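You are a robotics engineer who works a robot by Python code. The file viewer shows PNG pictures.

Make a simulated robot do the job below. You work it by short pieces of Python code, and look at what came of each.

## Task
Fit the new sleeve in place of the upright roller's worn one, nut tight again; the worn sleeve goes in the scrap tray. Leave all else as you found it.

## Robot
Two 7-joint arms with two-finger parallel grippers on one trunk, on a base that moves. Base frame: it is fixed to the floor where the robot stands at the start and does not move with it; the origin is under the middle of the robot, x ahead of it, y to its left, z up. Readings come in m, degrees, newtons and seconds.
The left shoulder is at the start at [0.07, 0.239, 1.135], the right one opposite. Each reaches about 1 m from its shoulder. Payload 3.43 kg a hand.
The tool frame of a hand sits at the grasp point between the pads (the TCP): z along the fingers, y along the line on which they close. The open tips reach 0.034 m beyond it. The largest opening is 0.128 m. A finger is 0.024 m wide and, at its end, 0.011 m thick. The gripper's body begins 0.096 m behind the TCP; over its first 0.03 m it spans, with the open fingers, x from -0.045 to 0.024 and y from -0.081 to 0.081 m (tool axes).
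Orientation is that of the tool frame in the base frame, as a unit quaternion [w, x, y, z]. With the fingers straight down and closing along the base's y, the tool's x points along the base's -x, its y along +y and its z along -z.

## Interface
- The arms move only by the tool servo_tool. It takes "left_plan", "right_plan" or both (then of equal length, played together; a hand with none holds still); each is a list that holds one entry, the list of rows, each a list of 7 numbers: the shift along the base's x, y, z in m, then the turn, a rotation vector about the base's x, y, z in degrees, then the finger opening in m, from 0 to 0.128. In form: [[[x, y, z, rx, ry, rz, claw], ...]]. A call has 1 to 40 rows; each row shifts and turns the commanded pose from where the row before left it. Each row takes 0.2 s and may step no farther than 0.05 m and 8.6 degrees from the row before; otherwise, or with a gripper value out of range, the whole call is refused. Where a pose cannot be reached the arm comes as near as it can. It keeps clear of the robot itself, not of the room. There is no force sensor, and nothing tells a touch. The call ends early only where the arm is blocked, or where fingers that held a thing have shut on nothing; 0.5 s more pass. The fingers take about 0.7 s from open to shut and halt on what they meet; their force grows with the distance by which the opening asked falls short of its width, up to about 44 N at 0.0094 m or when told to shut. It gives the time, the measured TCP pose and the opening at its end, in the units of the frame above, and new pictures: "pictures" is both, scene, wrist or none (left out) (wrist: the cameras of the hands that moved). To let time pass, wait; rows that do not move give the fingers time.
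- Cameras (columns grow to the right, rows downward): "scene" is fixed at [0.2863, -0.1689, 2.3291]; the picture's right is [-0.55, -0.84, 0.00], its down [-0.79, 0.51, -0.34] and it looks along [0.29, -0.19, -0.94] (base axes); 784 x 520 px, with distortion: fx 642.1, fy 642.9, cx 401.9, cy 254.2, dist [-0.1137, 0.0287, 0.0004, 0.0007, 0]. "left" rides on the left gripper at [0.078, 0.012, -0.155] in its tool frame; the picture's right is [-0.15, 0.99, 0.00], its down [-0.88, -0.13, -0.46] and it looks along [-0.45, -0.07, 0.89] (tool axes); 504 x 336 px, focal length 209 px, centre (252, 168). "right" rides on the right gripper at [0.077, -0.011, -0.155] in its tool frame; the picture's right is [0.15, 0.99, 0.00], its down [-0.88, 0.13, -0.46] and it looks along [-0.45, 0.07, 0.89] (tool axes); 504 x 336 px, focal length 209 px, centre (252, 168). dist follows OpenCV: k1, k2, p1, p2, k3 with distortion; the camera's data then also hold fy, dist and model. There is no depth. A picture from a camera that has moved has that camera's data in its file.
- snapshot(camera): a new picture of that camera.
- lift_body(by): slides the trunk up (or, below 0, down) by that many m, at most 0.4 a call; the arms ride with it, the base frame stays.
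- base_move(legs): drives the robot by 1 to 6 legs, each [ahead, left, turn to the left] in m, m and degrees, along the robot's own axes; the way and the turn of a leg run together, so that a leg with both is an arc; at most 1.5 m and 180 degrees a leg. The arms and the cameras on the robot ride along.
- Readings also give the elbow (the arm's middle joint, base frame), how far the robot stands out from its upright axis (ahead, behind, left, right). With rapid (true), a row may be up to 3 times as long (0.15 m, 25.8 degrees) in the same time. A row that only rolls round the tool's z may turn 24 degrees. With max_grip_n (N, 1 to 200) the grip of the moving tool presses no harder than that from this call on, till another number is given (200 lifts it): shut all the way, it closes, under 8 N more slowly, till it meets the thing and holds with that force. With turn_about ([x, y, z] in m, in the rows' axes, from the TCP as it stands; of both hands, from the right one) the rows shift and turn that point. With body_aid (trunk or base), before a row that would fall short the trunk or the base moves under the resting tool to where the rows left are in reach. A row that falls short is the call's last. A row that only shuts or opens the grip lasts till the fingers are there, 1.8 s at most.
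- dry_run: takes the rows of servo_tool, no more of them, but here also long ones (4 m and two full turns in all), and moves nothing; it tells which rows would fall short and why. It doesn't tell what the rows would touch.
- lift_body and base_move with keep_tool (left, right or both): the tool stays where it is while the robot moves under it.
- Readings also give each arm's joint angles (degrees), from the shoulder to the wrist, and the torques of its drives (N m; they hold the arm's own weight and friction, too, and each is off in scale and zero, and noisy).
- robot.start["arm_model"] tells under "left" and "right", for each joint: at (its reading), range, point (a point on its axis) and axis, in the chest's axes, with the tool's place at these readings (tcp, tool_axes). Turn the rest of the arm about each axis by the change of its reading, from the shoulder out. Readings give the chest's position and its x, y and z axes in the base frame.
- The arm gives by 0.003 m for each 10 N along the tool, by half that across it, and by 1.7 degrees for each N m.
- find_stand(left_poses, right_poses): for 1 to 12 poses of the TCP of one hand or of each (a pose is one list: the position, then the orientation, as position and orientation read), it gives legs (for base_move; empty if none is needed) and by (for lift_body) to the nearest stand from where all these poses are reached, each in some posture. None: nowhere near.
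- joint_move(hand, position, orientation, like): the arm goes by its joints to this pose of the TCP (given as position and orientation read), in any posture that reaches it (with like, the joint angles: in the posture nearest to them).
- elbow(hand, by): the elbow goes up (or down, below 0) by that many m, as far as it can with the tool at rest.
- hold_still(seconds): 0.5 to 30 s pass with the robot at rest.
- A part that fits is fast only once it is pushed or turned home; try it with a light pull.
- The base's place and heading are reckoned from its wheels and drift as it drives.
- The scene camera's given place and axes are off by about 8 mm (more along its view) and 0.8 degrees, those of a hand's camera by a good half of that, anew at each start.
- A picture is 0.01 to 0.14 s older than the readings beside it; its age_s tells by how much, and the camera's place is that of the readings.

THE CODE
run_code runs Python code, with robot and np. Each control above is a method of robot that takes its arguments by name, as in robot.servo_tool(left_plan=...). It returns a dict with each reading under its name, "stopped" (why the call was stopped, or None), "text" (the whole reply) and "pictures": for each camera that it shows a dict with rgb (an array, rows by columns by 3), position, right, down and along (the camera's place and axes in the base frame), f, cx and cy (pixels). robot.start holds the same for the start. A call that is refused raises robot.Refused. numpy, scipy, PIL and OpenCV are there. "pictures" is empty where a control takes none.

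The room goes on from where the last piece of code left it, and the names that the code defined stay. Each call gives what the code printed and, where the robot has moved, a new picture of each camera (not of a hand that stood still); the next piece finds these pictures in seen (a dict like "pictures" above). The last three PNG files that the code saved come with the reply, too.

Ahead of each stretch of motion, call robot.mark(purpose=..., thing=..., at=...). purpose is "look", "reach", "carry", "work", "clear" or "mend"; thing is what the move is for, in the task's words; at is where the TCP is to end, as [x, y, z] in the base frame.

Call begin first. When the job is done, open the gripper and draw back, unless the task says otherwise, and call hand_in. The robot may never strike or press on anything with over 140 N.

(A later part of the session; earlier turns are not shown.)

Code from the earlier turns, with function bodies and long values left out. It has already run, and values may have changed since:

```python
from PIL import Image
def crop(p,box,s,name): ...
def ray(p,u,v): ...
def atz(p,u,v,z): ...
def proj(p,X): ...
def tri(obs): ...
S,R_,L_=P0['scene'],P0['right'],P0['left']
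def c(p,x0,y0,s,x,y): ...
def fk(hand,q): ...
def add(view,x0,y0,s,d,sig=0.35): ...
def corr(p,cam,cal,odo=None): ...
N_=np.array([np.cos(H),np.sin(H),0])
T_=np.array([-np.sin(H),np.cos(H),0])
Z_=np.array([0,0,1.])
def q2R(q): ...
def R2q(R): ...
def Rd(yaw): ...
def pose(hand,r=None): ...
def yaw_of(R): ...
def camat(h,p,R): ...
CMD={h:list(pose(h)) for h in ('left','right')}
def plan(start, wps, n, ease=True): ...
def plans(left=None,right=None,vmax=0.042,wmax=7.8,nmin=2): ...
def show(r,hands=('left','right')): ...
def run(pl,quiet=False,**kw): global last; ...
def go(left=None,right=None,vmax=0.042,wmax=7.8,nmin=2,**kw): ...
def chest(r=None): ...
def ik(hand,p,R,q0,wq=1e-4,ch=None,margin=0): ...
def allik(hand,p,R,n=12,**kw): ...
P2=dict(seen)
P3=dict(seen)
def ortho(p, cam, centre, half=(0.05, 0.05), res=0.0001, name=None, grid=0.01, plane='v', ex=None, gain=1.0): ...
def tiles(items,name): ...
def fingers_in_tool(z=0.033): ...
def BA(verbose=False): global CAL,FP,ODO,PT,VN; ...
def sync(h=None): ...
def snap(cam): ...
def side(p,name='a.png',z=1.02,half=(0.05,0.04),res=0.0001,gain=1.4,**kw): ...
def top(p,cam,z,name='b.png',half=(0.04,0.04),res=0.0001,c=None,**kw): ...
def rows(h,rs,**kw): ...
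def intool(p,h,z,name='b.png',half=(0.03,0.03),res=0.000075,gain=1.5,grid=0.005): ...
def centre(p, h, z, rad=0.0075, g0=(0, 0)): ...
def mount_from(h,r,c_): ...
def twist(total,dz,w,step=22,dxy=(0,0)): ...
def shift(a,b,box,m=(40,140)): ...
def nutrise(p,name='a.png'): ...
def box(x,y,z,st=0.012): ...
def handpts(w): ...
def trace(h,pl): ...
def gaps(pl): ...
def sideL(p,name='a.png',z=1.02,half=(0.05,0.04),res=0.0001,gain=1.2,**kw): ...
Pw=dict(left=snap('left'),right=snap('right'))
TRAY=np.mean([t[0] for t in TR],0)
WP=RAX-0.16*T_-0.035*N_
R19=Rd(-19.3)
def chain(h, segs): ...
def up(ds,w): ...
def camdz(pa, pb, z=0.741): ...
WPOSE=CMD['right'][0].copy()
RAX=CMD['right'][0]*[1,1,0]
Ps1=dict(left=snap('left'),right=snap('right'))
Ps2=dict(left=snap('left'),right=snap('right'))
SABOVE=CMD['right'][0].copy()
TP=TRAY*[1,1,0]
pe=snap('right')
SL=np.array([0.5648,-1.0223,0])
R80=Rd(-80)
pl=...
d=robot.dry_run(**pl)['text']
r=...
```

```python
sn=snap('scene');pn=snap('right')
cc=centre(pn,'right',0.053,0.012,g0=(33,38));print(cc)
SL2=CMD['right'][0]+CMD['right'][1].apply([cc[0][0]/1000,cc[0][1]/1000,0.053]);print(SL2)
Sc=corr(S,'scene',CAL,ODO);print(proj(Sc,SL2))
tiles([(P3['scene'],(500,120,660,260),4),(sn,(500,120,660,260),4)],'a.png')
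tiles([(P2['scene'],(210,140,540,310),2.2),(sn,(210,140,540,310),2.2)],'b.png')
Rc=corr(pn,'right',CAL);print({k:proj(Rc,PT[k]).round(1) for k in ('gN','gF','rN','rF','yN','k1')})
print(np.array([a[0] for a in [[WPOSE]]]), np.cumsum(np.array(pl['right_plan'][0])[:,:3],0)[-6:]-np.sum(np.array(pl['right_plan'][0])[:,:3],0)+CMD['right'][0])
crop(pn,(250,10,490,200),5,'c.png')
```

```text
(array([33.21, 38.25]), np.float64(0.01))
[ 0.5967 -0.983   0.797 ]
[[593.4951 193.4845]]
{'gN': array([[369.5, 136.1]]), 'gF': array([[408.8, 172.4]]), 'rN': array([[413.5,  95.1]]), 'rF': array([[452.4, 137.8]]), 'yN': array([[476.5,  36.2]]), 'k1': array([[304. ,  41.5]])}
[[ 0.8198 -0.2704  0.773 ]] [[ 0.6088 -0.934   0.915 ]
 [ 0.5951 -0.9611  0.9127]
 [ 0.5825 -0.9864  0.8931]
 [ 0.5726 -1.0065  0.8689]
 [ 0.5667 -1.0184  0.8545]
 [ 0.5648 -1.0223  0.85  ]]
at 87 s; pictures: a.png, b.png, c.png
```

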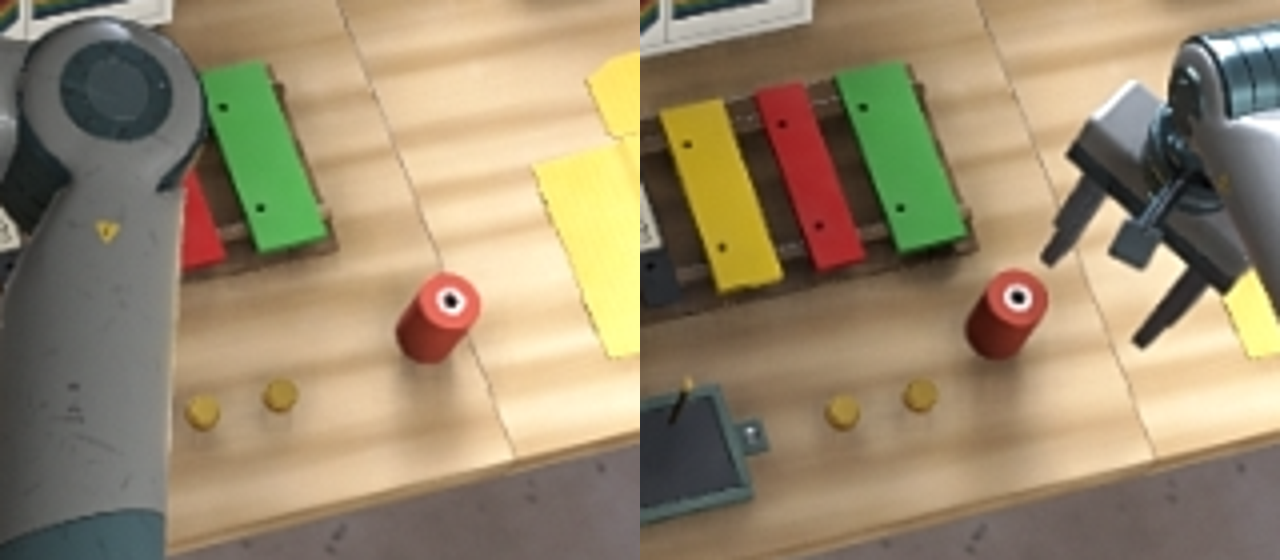

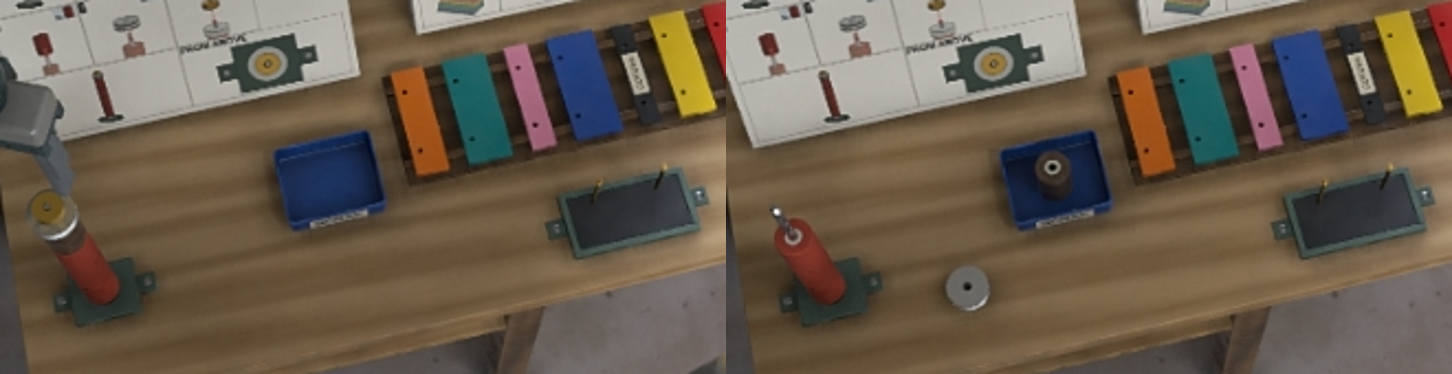

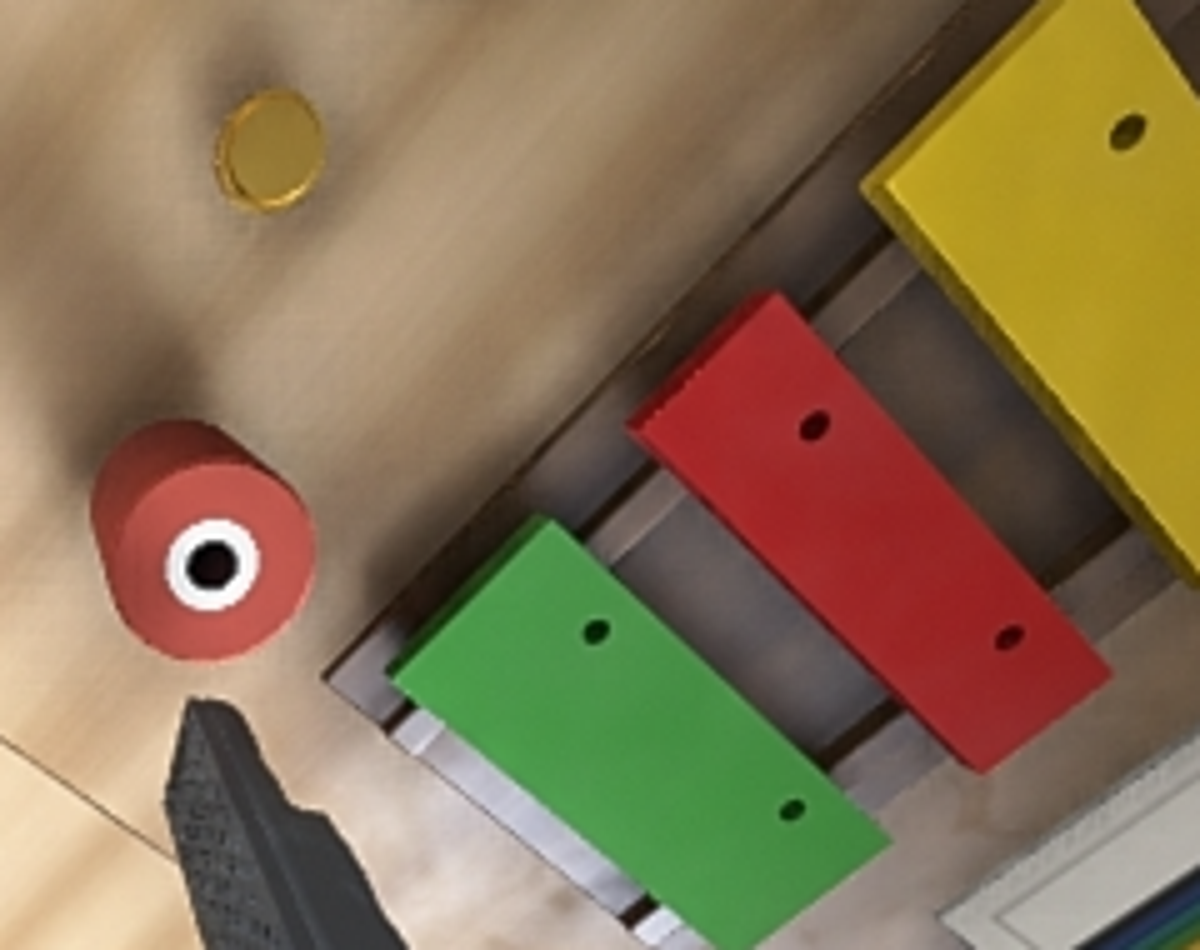

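```python
SL=SL2*[1,1,0]
robot.mark(purpose="reach",thing="new sleeve",at=[float(SL[0]),float(SL[1]),0.794])
r=go(right=[(SL+[-0.004,-0.005,0.846],R80,0.068),(SL+0.832*Z_,R80,0.064)],vmax=0.025)
pn=snap('right');cc=centre(pn,'right',0.035,0.012);print(cc);intool(pn,'right',0.035,half=(0.045,0.04),res=0.0001,gain=1.0)
if cc[1]<0.1 and np.abs(cc[0]).max()<4:
    SL=(CMD['right'][0]+CMD['right'][1].apply([cc[0][0]/1000+0.0008,cc[0][1]/1000,0]))*[1,1,0]
    r=go(right=[(SL+0.794*Z_,R80,0.058)],vmax=0.016)
    pn=snap('right');cc=centre(pn,'right',-0.003,0.012);print(cc)
    Image.fromarray(np.hstack([intool(p,'right',-0.003,None,half=(0.035,0.05),res=0.0001,gain=1.1)[1] for p in (Ps2['right'],pn)])).save('b.png')
```

```text
t 88.3 stopped None chest [0.368, -0.1983, 1.1357]
right [ 0.5978 -0.9814  0.8328] yaw -80.3 z [-0.008  -0.0064 -0.9999] w 0.0653 err mm [1.098  1.5525 0.8   ] rot err [-0.37  0.46 -0.34]
   q [96.0, 84.3, -106.9, 90.2, -89.8, 79.3, -113.1] tau [11.66, -4.1, 9.93, -0.33, 0.21, 0.07, -0.17] elbow [0.2818, -0.8702, 1.137]
(array([-0.81, -2.15]), np.float64(0.006))
t 89.5 stopped None chest [0.368, -0.1982, 1.1357]
right [ 0.5945 -0.9819  0.7947] yaw -80.3 z [-0.0039 -0.0046 -1.    ] w 0.0582 err mm [-0.0864  1.4357  0.7   ] rot err [-0.26  0.22 -0.34]
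   q [91.8, 83.5, -108.3, 89.1, -90.0, 73.5, -113.4] tau [11.55, -2.01, 9.82, -0.63, 0.06, 0.05, -0.14] elbow [0.2897, -0.8718, 1.128]
(array([-0.89, -0.63]), np.float64(0.008))
at 89 s; pictures: scene, right, b.png
```

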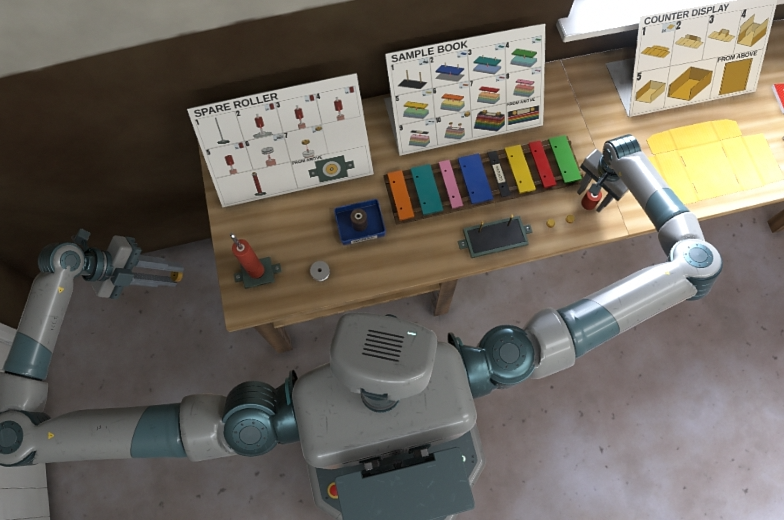

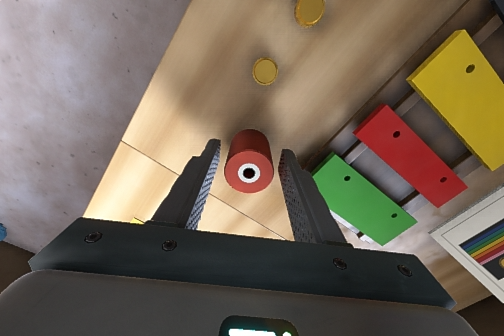

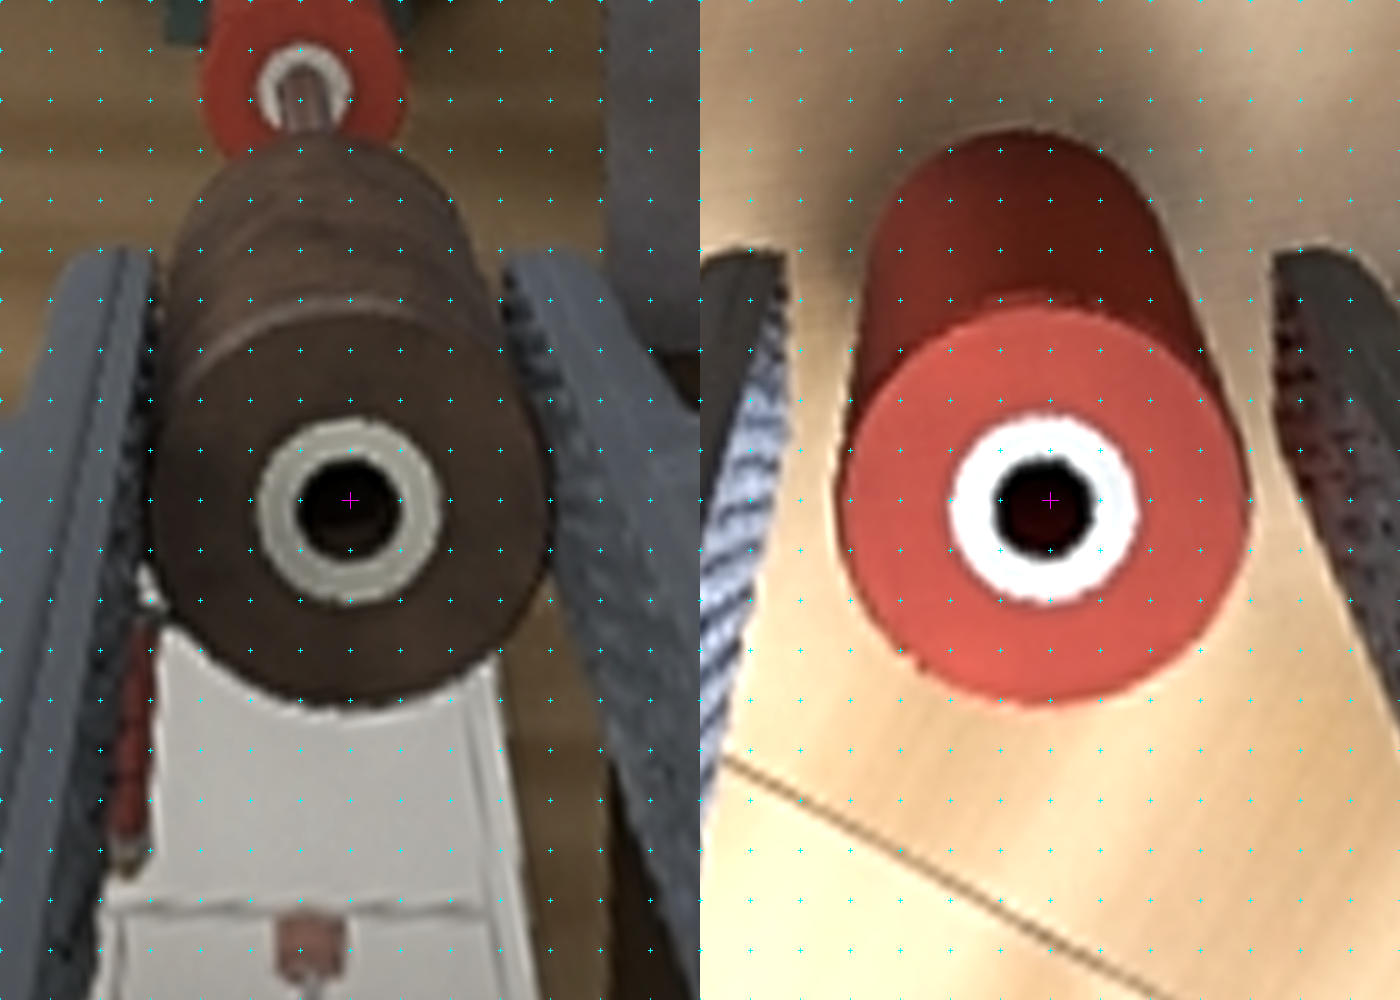

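```python
r=rows('right',[[-0.0004,0,0,0,0,0,0.05],[0,0,0,0,0,0,0.0]])
pn=snap('right');cc=centre(pn,'right',-0.003,0.012);print(cc)
pl=chain('right',[([(SL+0.84*Z_,R80,0.0),(SL+0.08*T_+0.93*Z_,Rd(-73),0.0),(RAX-0.35*T_+1.08*Z_,Rd(-38),0.0),(RAX-0.06*T_+1.108*Z_,Rd(-21),0.0),(SABOVE+0.002*Z_,R19,0.0)],dict(vmax=0.046))])
d=robot.dry_run(**pl)['text'];print(d)
if 'every row' in d and 0.039<r['right_width']<0.043 and cc[1]<0.1:
    robot.mark(purpose="carry",thing="new sleeve",at=[float(RAX[0]),float(RAX[1]),0.99])
    r=run(pl)
    Pn=dict(left=snap('left'),right=snap('right'));Pn1=Pn;print(centre(Pn['right'],'right',-0.003,0.012))
    Image.fromarray(np.hstack([sideL(p['left'],None,z=1.0,half=(0.05,0.08),res=0.00016,gain=1.4)[1] for p in (Ps2,Pn)])).save('a.png')
    Image.fromarray(np.hstack([intool(p['right'],'right',-0.003,None,half=(0.035,0.055),res=0.0001,gain=1.2)[1] for p in (Ps2,Pn)])).save('b.png')
```

```text
t 90.6 stopped None chest [0.368, -0.1982, 1.1357]
right [ 0.5941 -0.9824  0.7953] yaw -80.2 z [-0.0067 -0.0048 -1.    ] w 0.0401 err mm [-0.0864  0.9357  1.3   ] rot err [-0.28  0.38 -0.18]
   q [91.7, 83.6, -108.2, 89.1, -90.0, 73.6, -113.5] tau [12.31, -1.43, 9.86, -0.41, 0.11, 0.28, -0.11] elbow [0.2897, -0.8718, 1.128]
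(array([-1.11, -0.16]), np.float64(0.016))
every row is in reach
t 97.6 stopped None chest [0.3709, -0.1949, 1.136]
right [ 0.9055 -0.1307  1.0915] yaw -19.2 z [ 0.0013 -0.0043 -1.    ] w 0.04 err mm [-0.7066  0.4372 -0.5   ] rot err [-0.25 -0.07  0.07]
   q [113.6, -15.1, -87.9, 71.5, -67.4, 93.2, -92.4] tau [23.39, 5.55, 9.41, -4.22, -0.01, 0.22, -0.17] elbow [0.7521, -0.4356, 1.2973]
(array([-1.09, -0.1 ]), np.float64(0.052))
at 98 s; pictures: scene, right, a.png, b.png
```

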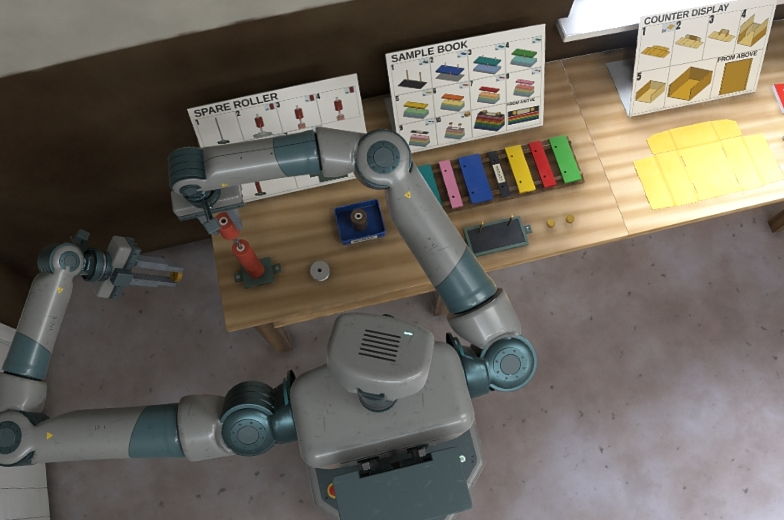

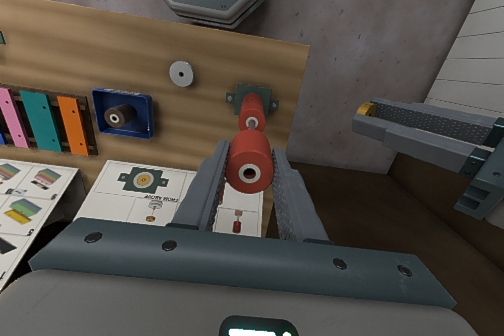

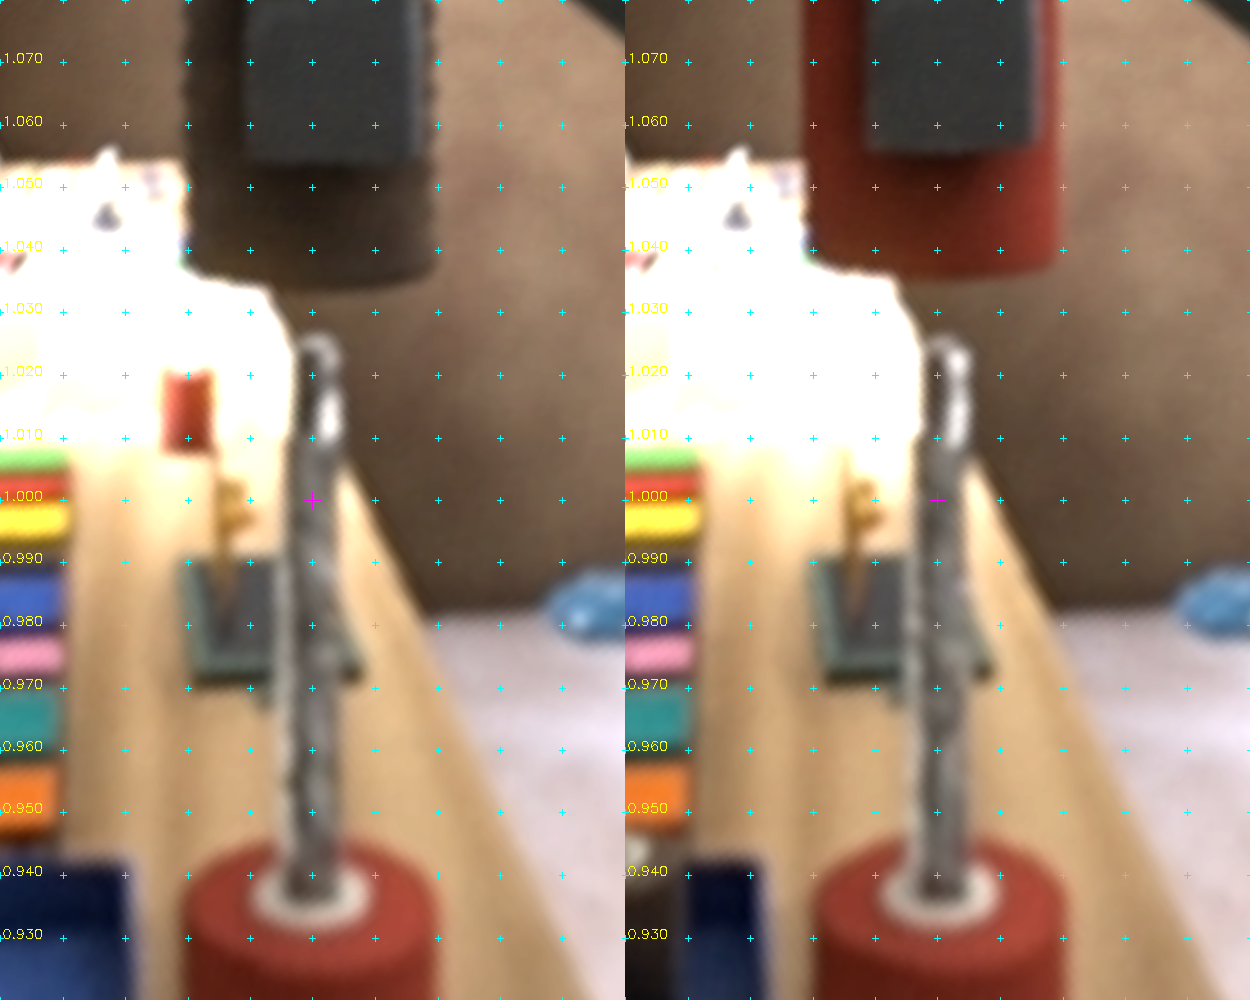

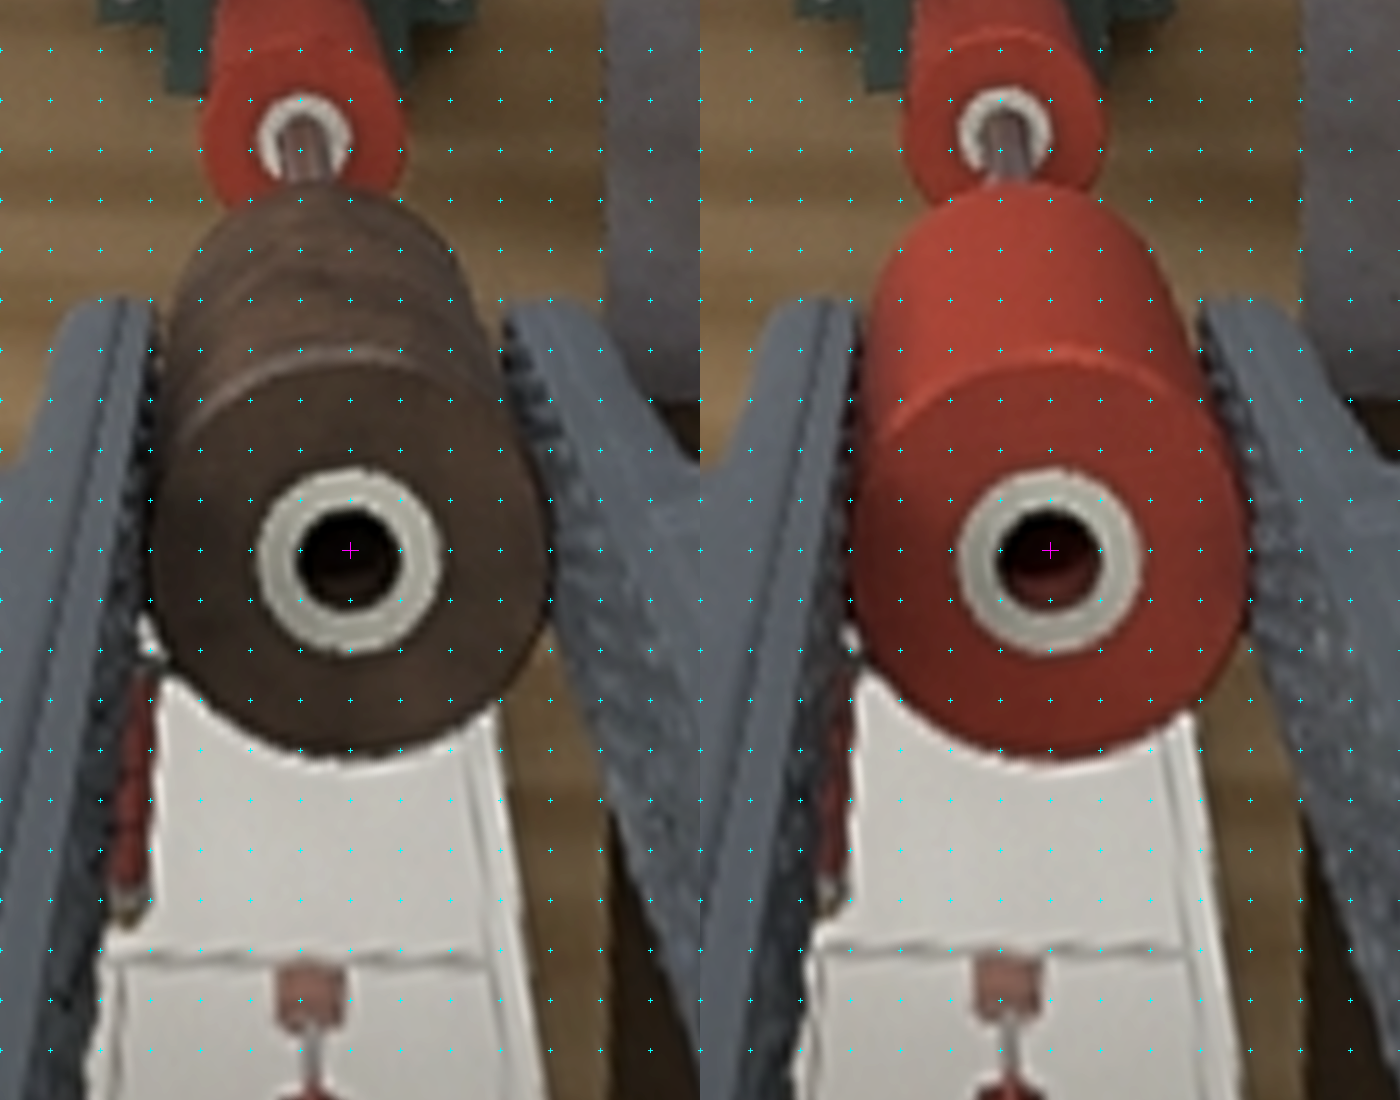

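```python
dx=-0.0015*N_
r=rows('right',[[dx[0],dx[1],-0.003,0,0,0,0.0]]+up([-0.004,-0.004,-0.004,-0.003,-0.002],0.0))
Pn=dict(left=snap('left'),right=snap('right'));print(centre(Pn['right'],'right',-0.003,0.012))
sideL(Pn['left'],z=1.0,half=(0.05,0.08),res=0.00016,gain=1.4);
```

```text
t 99.2 stopped None chest [0.371, -0.1948, 1.136]
right [ 0.9045 -0.1294  1.0712] yaw -19.2 z [ 0.0013 -0.0043 -1.    ] w 0.04 err mm [-0.2909  1.2414 -0.8   ] rot err [-0.25 -0.07  0.07]
   q [112.1, -15.1, -88.9, 73.4, -68.5, 91.6, -91.1] tau [24.06, 4.34, 9.42, -3.85, 0.06, 0.19, -0.15] elbow [0.754, -0.436, 1.2899]
(array([-1.1, -0.1]), np.float64(0.054))
at 99 s; pictures: scene, right, a.png
```

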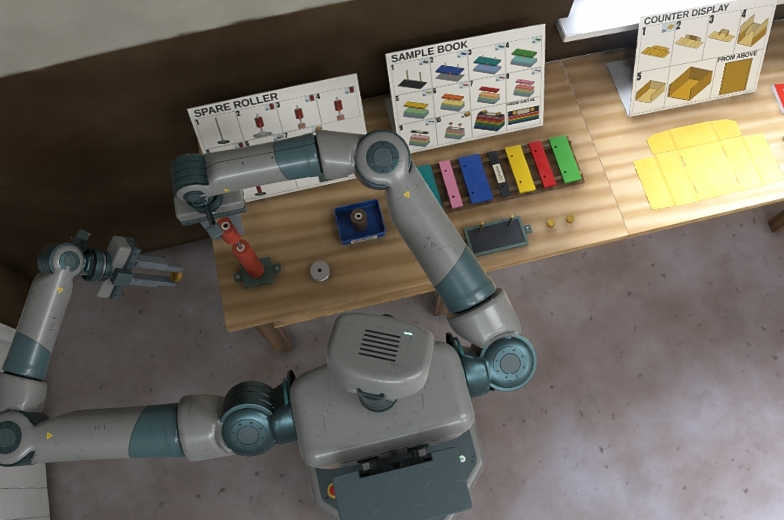

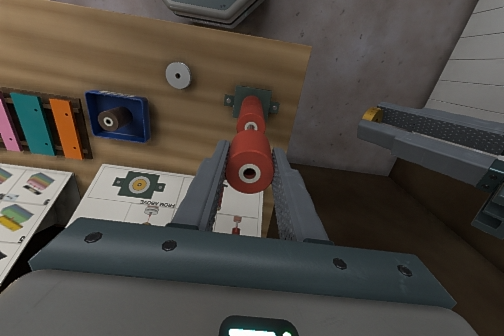

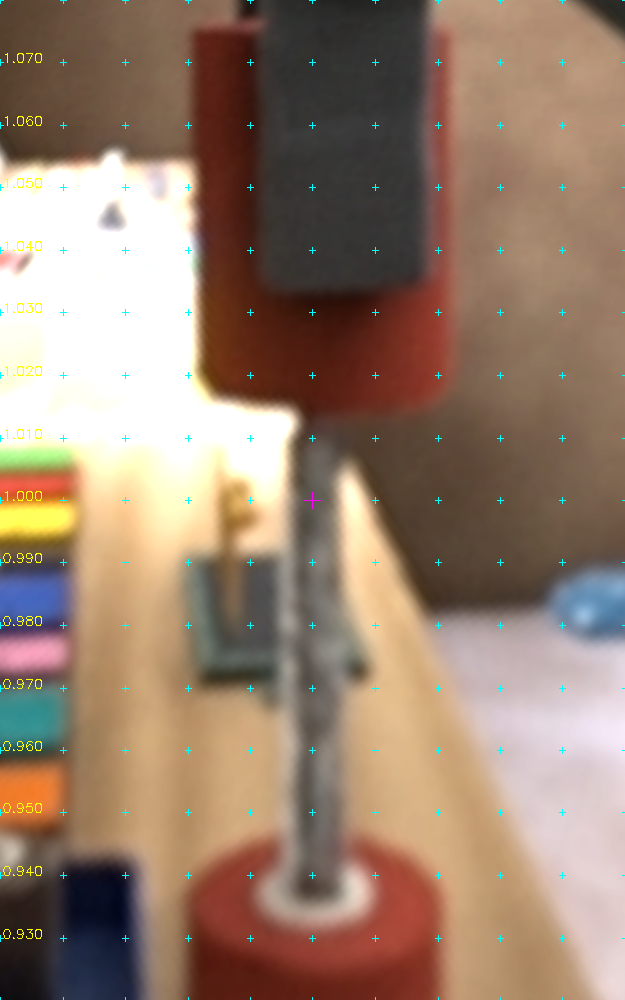

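```python
dx=0.0007*N_
r=rows('right',[[dx[0],dx[1],-0.003,0,0,0,0.0]]+up([-0.005,-0.006,-0.006],0.0))
if abs(r['right_position'][2]-CMD['right'][0][2])<0.003:
    r=rows('right',up([-0.007,-0.012,-0.014,-0.013,-0.01,-0.005,-0.003],0.0))
Pn=dict(left=snap('left'),right=snap('right'));Pn2=Pn
Image.fromarray(np.hstack([sideL(p['left'],None,z=0.97,half=(0.05,0.07),res=0.00016,gain=1.6)[1] for p in (Ps1,Pn)])).save('a.png')
Image.fromarray(np.hstack([intool(p['right'],'right',-0.003,None,half=(0.035,0.05),res=0.0001,gain=1.2)[1] for p in (Ps1,Pn)])).save('b.png')
```

```text
t 100.5 stopped None chest [0.3712, -0.1947, 1.136]
right [ 0.9057 -0.1303  1.0519] yaw -19.2 z [ 0.0016 -0.0023 -1.    ] w 0.04 err mm [ 0.2484  0.5727 -0.1   ] rot err [-0.13 -0.09  0.07]
   q [110.6, -14.8, -89.9, 74.8, -69.7, 90.1, -90.4] tau [23.13, 4.51, 9.02, -2.62, 0.31, 0.44, -0.1] elbow [0.7628, -0.4374, 1.2782]
t 102.0 stopped None chest [0.371, -0.195, 1.136]
right [ 0.9046 -0.1301  0.9905] yaw -19.2 z [ 0.0033 -0.0046 -1.    ] w 0.04 err mm [-0.8516  0.7727  2.5   ] rot err [-0.26 -0.19  0.07]
   q [105.9, -14.9, -93.7, 77.9, -73.7, 85.8, -88.4] tau [22.47, 2.93, 8.82, -2.17, 0.24, 0.18, -0.18] elbow [0.7681, -0.44, 1.2448]
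at 102 s; pictures: scene, right, a.png, b.png
```

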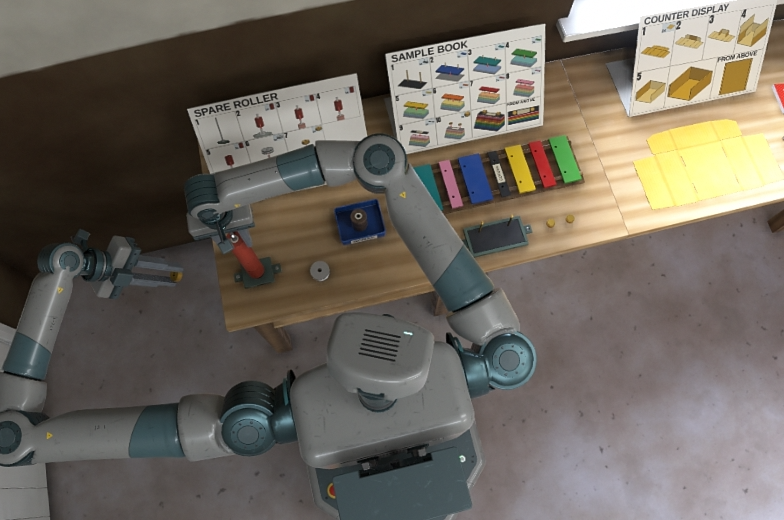

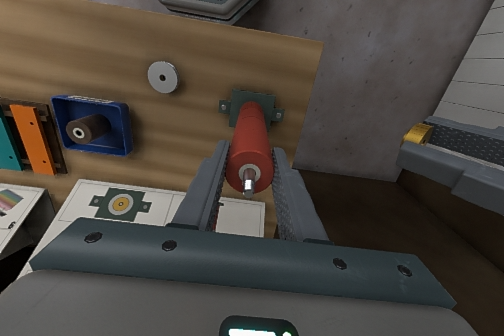

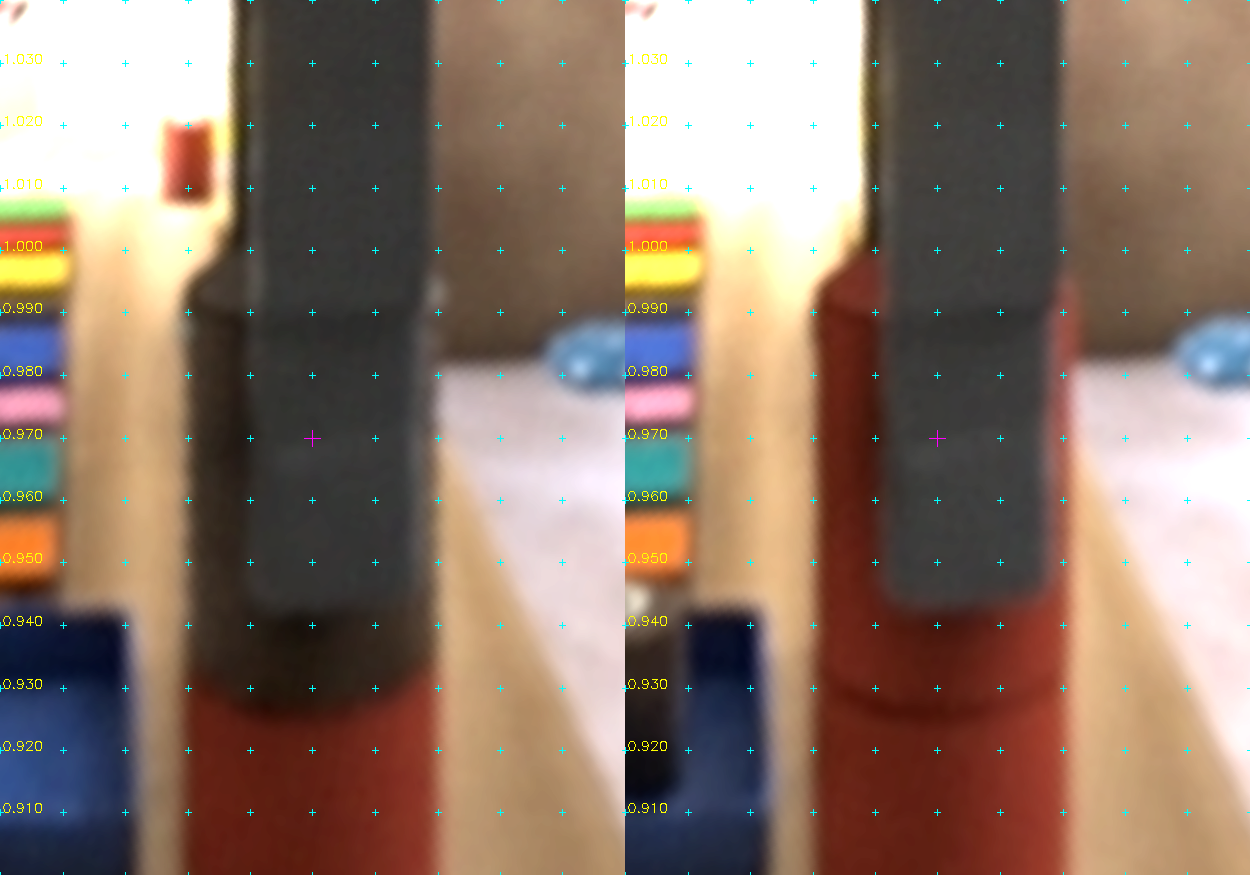

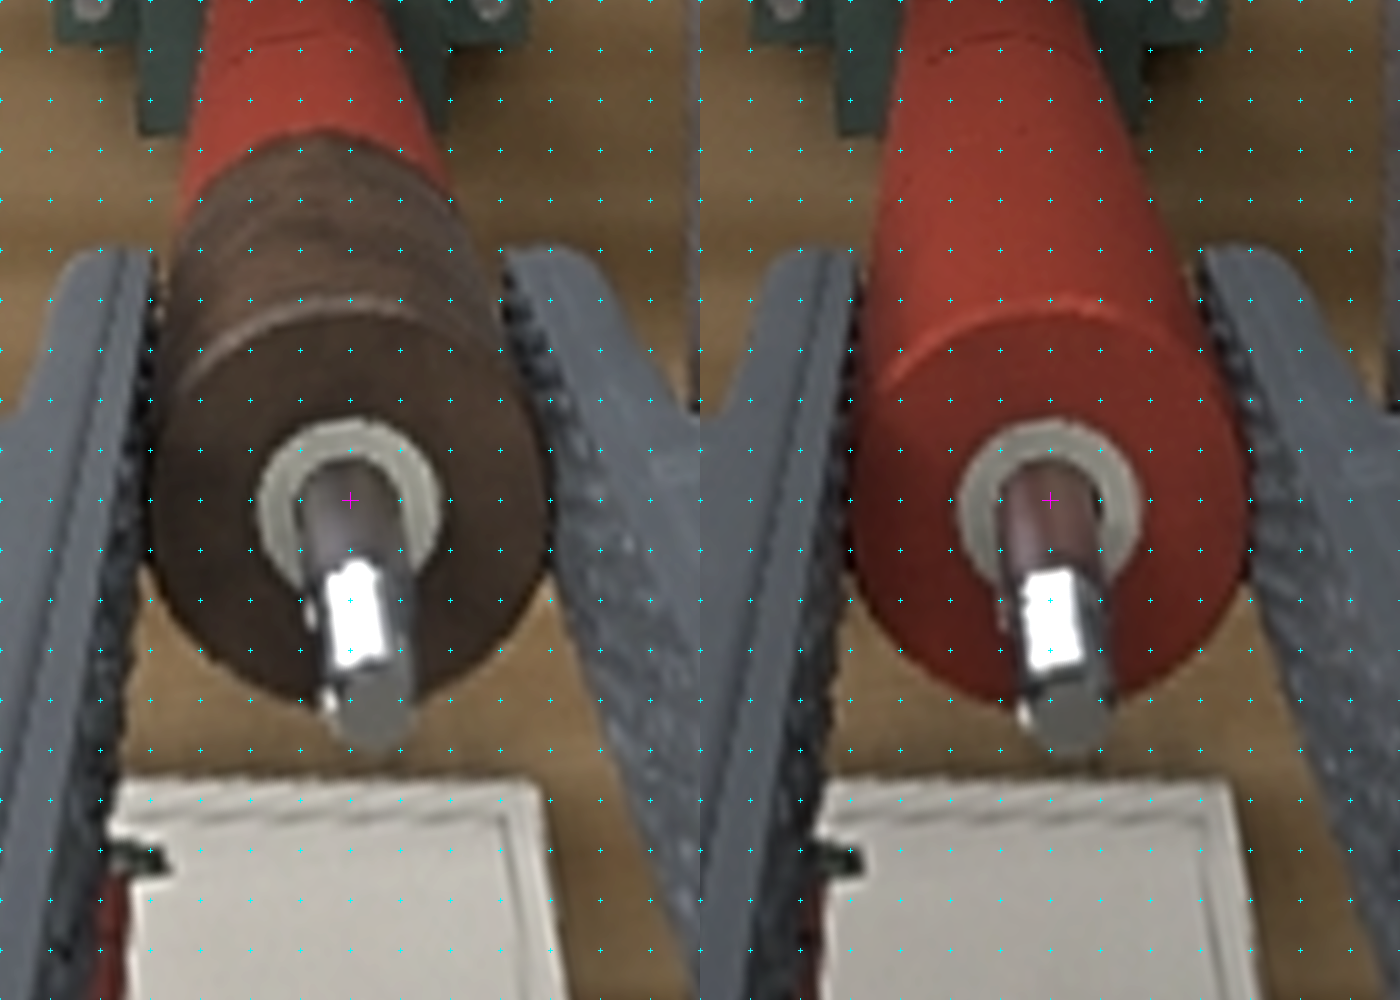

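```python
RAX2=CMD['right'][0]*[1,1,0]
robot.mark(purpose="clear",thing="new sleeve",at=[float(RAX2[0]),float(RAX2[1]),1.075])
r=rows('right',[[0,0,0,0,0,0,0.062]],quiet=True)
pl=chain('right',[([(RAX2+1.04*Z_,R19,0.064),(RAX2-0.008*T_+1.072*Z_,R19,0.066),(RAX2-0.055*T_-0.01*N_+1.08*Z_,R19,0.066),(WP+0.025*T_+1.01*Z_,R19,0.066),(WP+0.9*Z_,R19,0.066),(WP+0.805*Z_,R19,0.066)],dict(vmax=0.034))])
robot.mark(purpose="reach",thing="roller's washer",at=[float(WP[0]),float(WP[1]),0.7735])
r=run(pl)
pn=snap('right');cc=centre(pn,'right',0.018+0.805-0.773,0.009);print(cc);intool(pn,'right',0.05,half=(0.045,0.04),res=0.0001,gain=1.2);
```

```text
t 106.7 stopped None chest [0.3689, -0.1969, 1.1356]
right [ 0.8204 -0.268   0.807 ] yaw -19.2 z [ 0.001  -0.0062 -1.    ] w 0.0651 err mm [0.5806 2.412  2.    ] rot err [-0.36 -0.06  0.07]
   q [92.5, 4.0, -107.3, 108.8, -93.4, 73.2, -75.1] tau [24.25, -1.28, 9.41, -0.45, 0.01, 0.01, -0.15] elbow [0.7581, -0.5863, 1.1452]
(array([-0.62,  0.34]), np.float64(0.072))
at 107 s; pictures: scene, right, b.png
```

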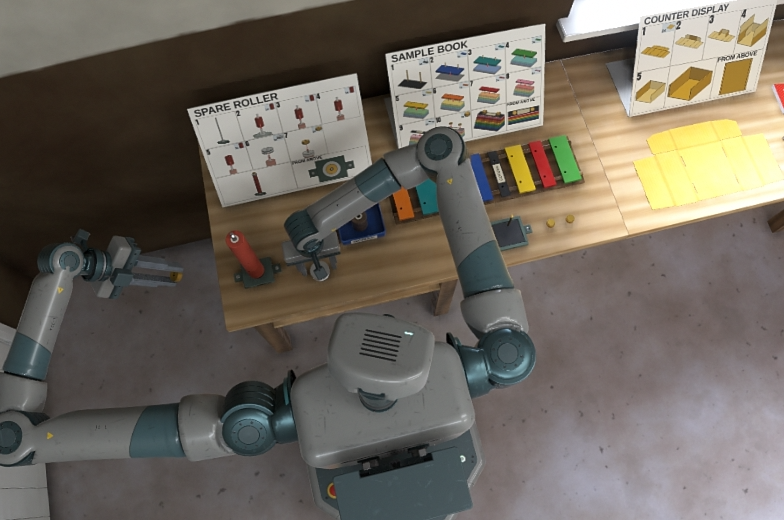

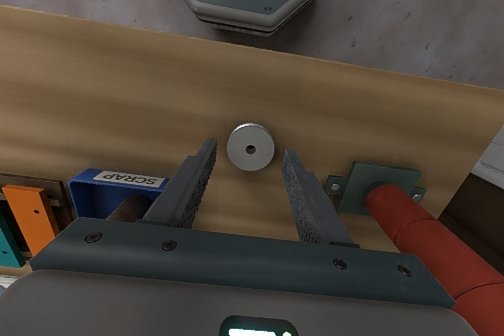

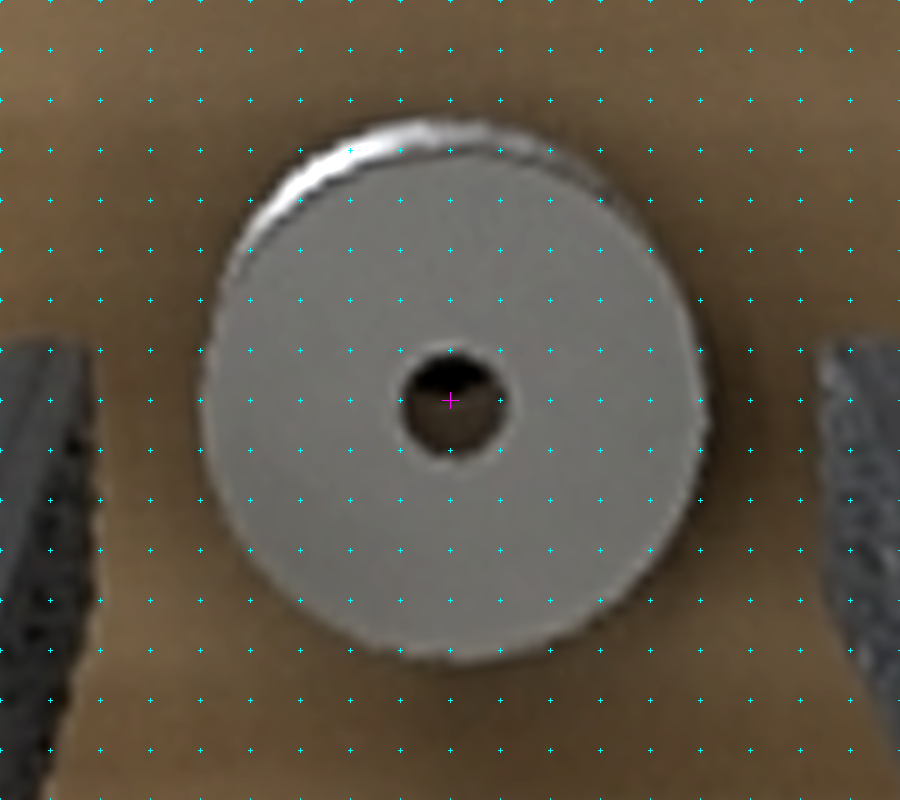

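```python
r=rows('right',up([-0.008,-0.012,-0.008,-0.004],0.062)+[[0,0,0,0,0,0,0.0]])
pn=snap('right');cc=centre(pn,'right',0.018,0.009);print(cc)
if 0.047<r['right_width']<0.052 and np.abs(cc[0]).max()<2.5:
    robot.mark(purpose="carry",thing="roller's washer",at=[float(RAX2[0]),float(RAX2[1]),1.028])
    pl=chain('right',[([(WP+0.9*Z_,R19,0.0),(WP+0.025*T_+1.02*Z_,R19,0.0),(RAX2-0.05*T_-0.01*N_+1.086*Z_,R19,0.0),(RAX2+1.072*Z_,R19,0.0)],dict(vmax=0.038))])
    r=run(pl)
    Pn=dict(left=snap('left'),right=snap('right'));print(centre(Pn['right'],'right',0.018,0.009))
    sideL(Pn['left'],z=1.02,half=(0.05,0.05),res=0.0001,gain=1.1);intool(Pn['right'],'right',1.072-0.993,half=(0.045,0.05),res=0.0001,gain=1.2)
```

```text
t 109.0 stopped None chest [0.3692, -0.1959, 1.1324]
right [ 0.8189 -0.2695  0.7745] yaw -19.6 z [ 0.  0. -1.] w 0.0491 err mm [-0.9194  0.912   1.5   ] rot err [ 0.    0.   -0.26]
   q [90.5, 3.4, -110.1, 107.6, -95.9, 70.8, -74.7] tau [23.15, -0.87, 8.9, -0.04, 0.12, 0.12, -0.1] elbow [0.7602, -0.5825, 1.1267]
(array([-1.13, -0.15]), np.float64(0.041))
t 112.7 stopped None chest [0.3697, -0.1951, 1.1355]
right [ 0.9046 -0.1307  1.0739] yaw -19.6 z [-0.0023 -0.0016 -1.    ] w 0.0491 err mm [-0.8516  0.1727  1.9   ] rot err [-0.09  0.13 -0.28]
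   q [112.1, -15.0, -88.8, 73.2, -68.4, 91.8, -90.9] tau [23.32, 3.95, 9.17, -3.82, 0.03, 0.07, -0.19] elbow [0.7537, -0.4353, 1.288]
(array([-1.15, -0.18]), np.float64(0.206))
at 113 s; pictures: scene, right, a.png, b.png
```

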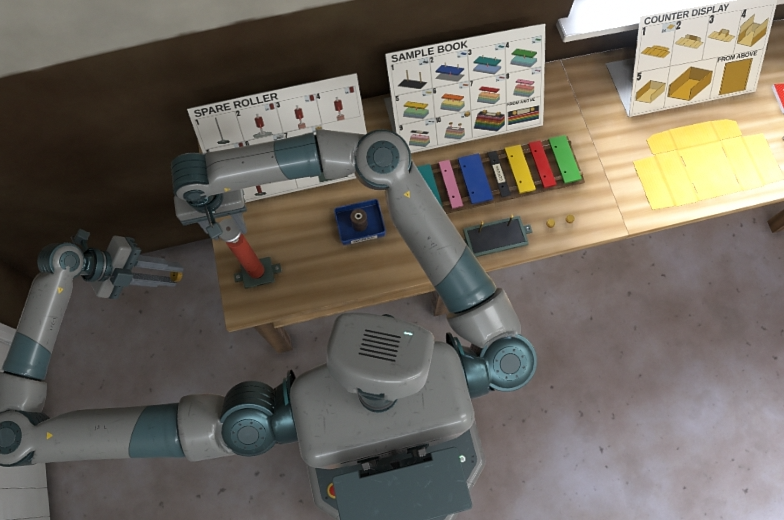

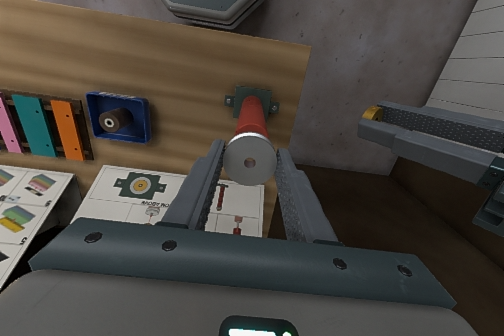

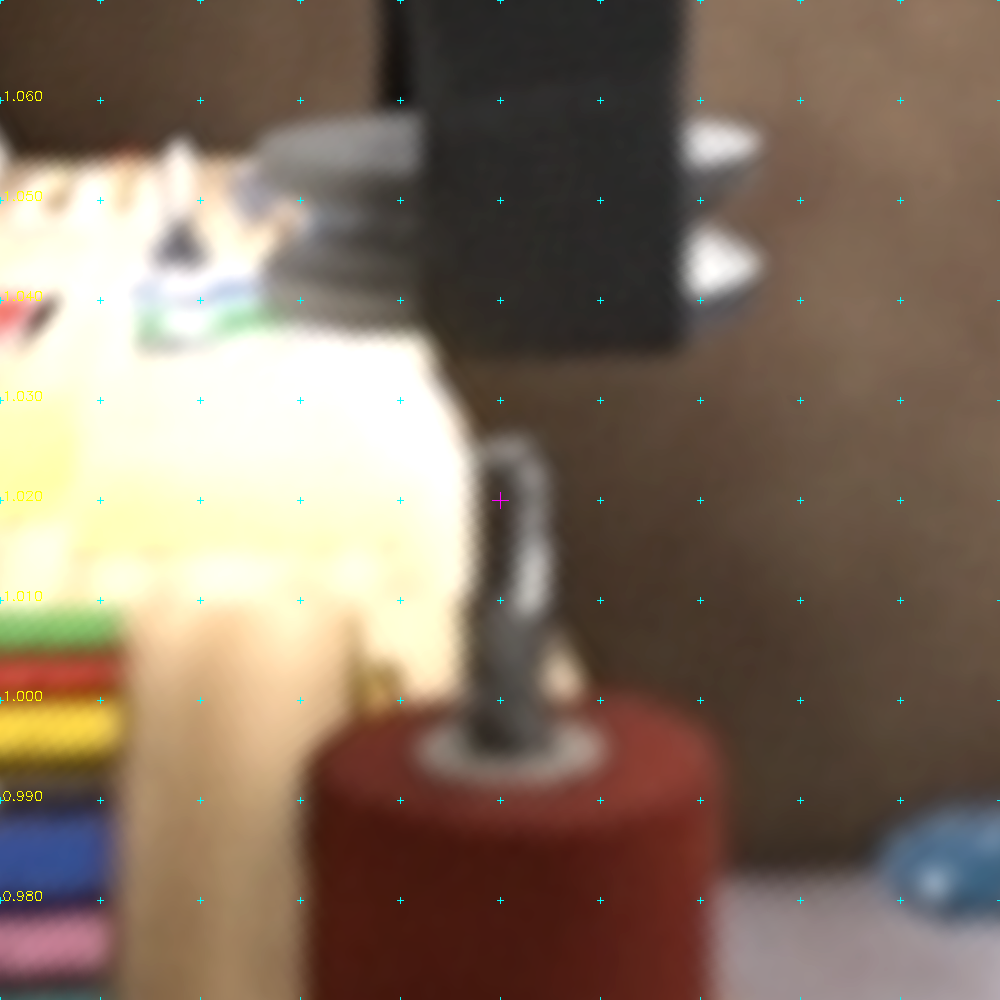

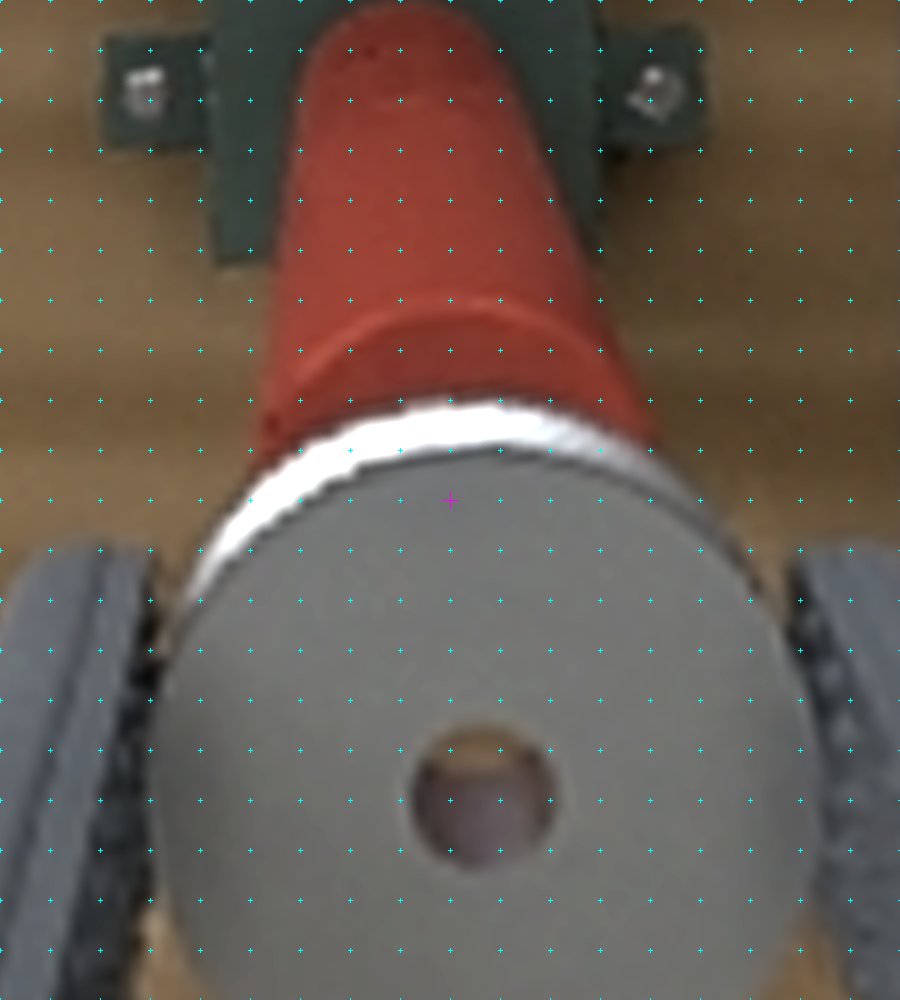

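```python
r=rows('right',up([-0.003,-0.005,-0.005,-0.004,-0.004],0.0))
if abs(r['right_position'][2]-CMD['right'][0][2])<0.0035:
    r=rows('right',up([-0.004,-0.005,-0.006,-0.005,-0.004,-0.002],0.0))
Pn=dict(left=snap('left'),right=snap('right'));Pw2=Pn
Image.fromarray(np.hstack([sideL(p['left'],None,z=1.0,half=(0.04,0.04),res=0.00012,gain=1.3)[1] for p in (Pw,Pn)])).save('a.png')
Image.fromarray(np.hstack([intool(p['right'],'right',0.018,None,half=(0.035,0.045),res=0.0001,gain=1.2)[1] for p in (Pw,Pn)])).save('b.png')
```

```text
t 114.3 stopped None chest [0.3698, -0.195, 1.1355]
right [ 0.9059 -0.1308  1.0508] yaw -19.6 z [-0.0023 -0.0016 -1.    ] w 0.0491 err mm [ 0.4484  0.0727 -0.2   ] rot err [-0.09  0.13 -0.28]
   q [110.4, -14.9, -90.0, 74.5, -69.7, 90.3, -90.2] tau [23.62, 4.54, 9.03, -3.1, 0.03, 0.02, -0.12] elbow [0.7607, -0.439, 1.2796]
t 115.7 stopped None chest [0.3695, -0.1949, 1.1356]
right [ 0.9051 -0.1291  1.028 ] yaw -19.6 z [-0.002   0.0003 -1.    ] w 0.0491 err mm [-0.3516  1.7727  3.    ] rot err [ 0.02  0.11 -0.28]
   q [108.6, -14.7, -91.3, 76.2, -71.2, 88.4, -89.2] tau [22.05, 2.66, 7.82, -2.79, 0.2, 0.59, -0.13] elbow [0.7628, -0.44, 1.264]
at 116 s; pictures: scene, right, a.png, b.png
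```

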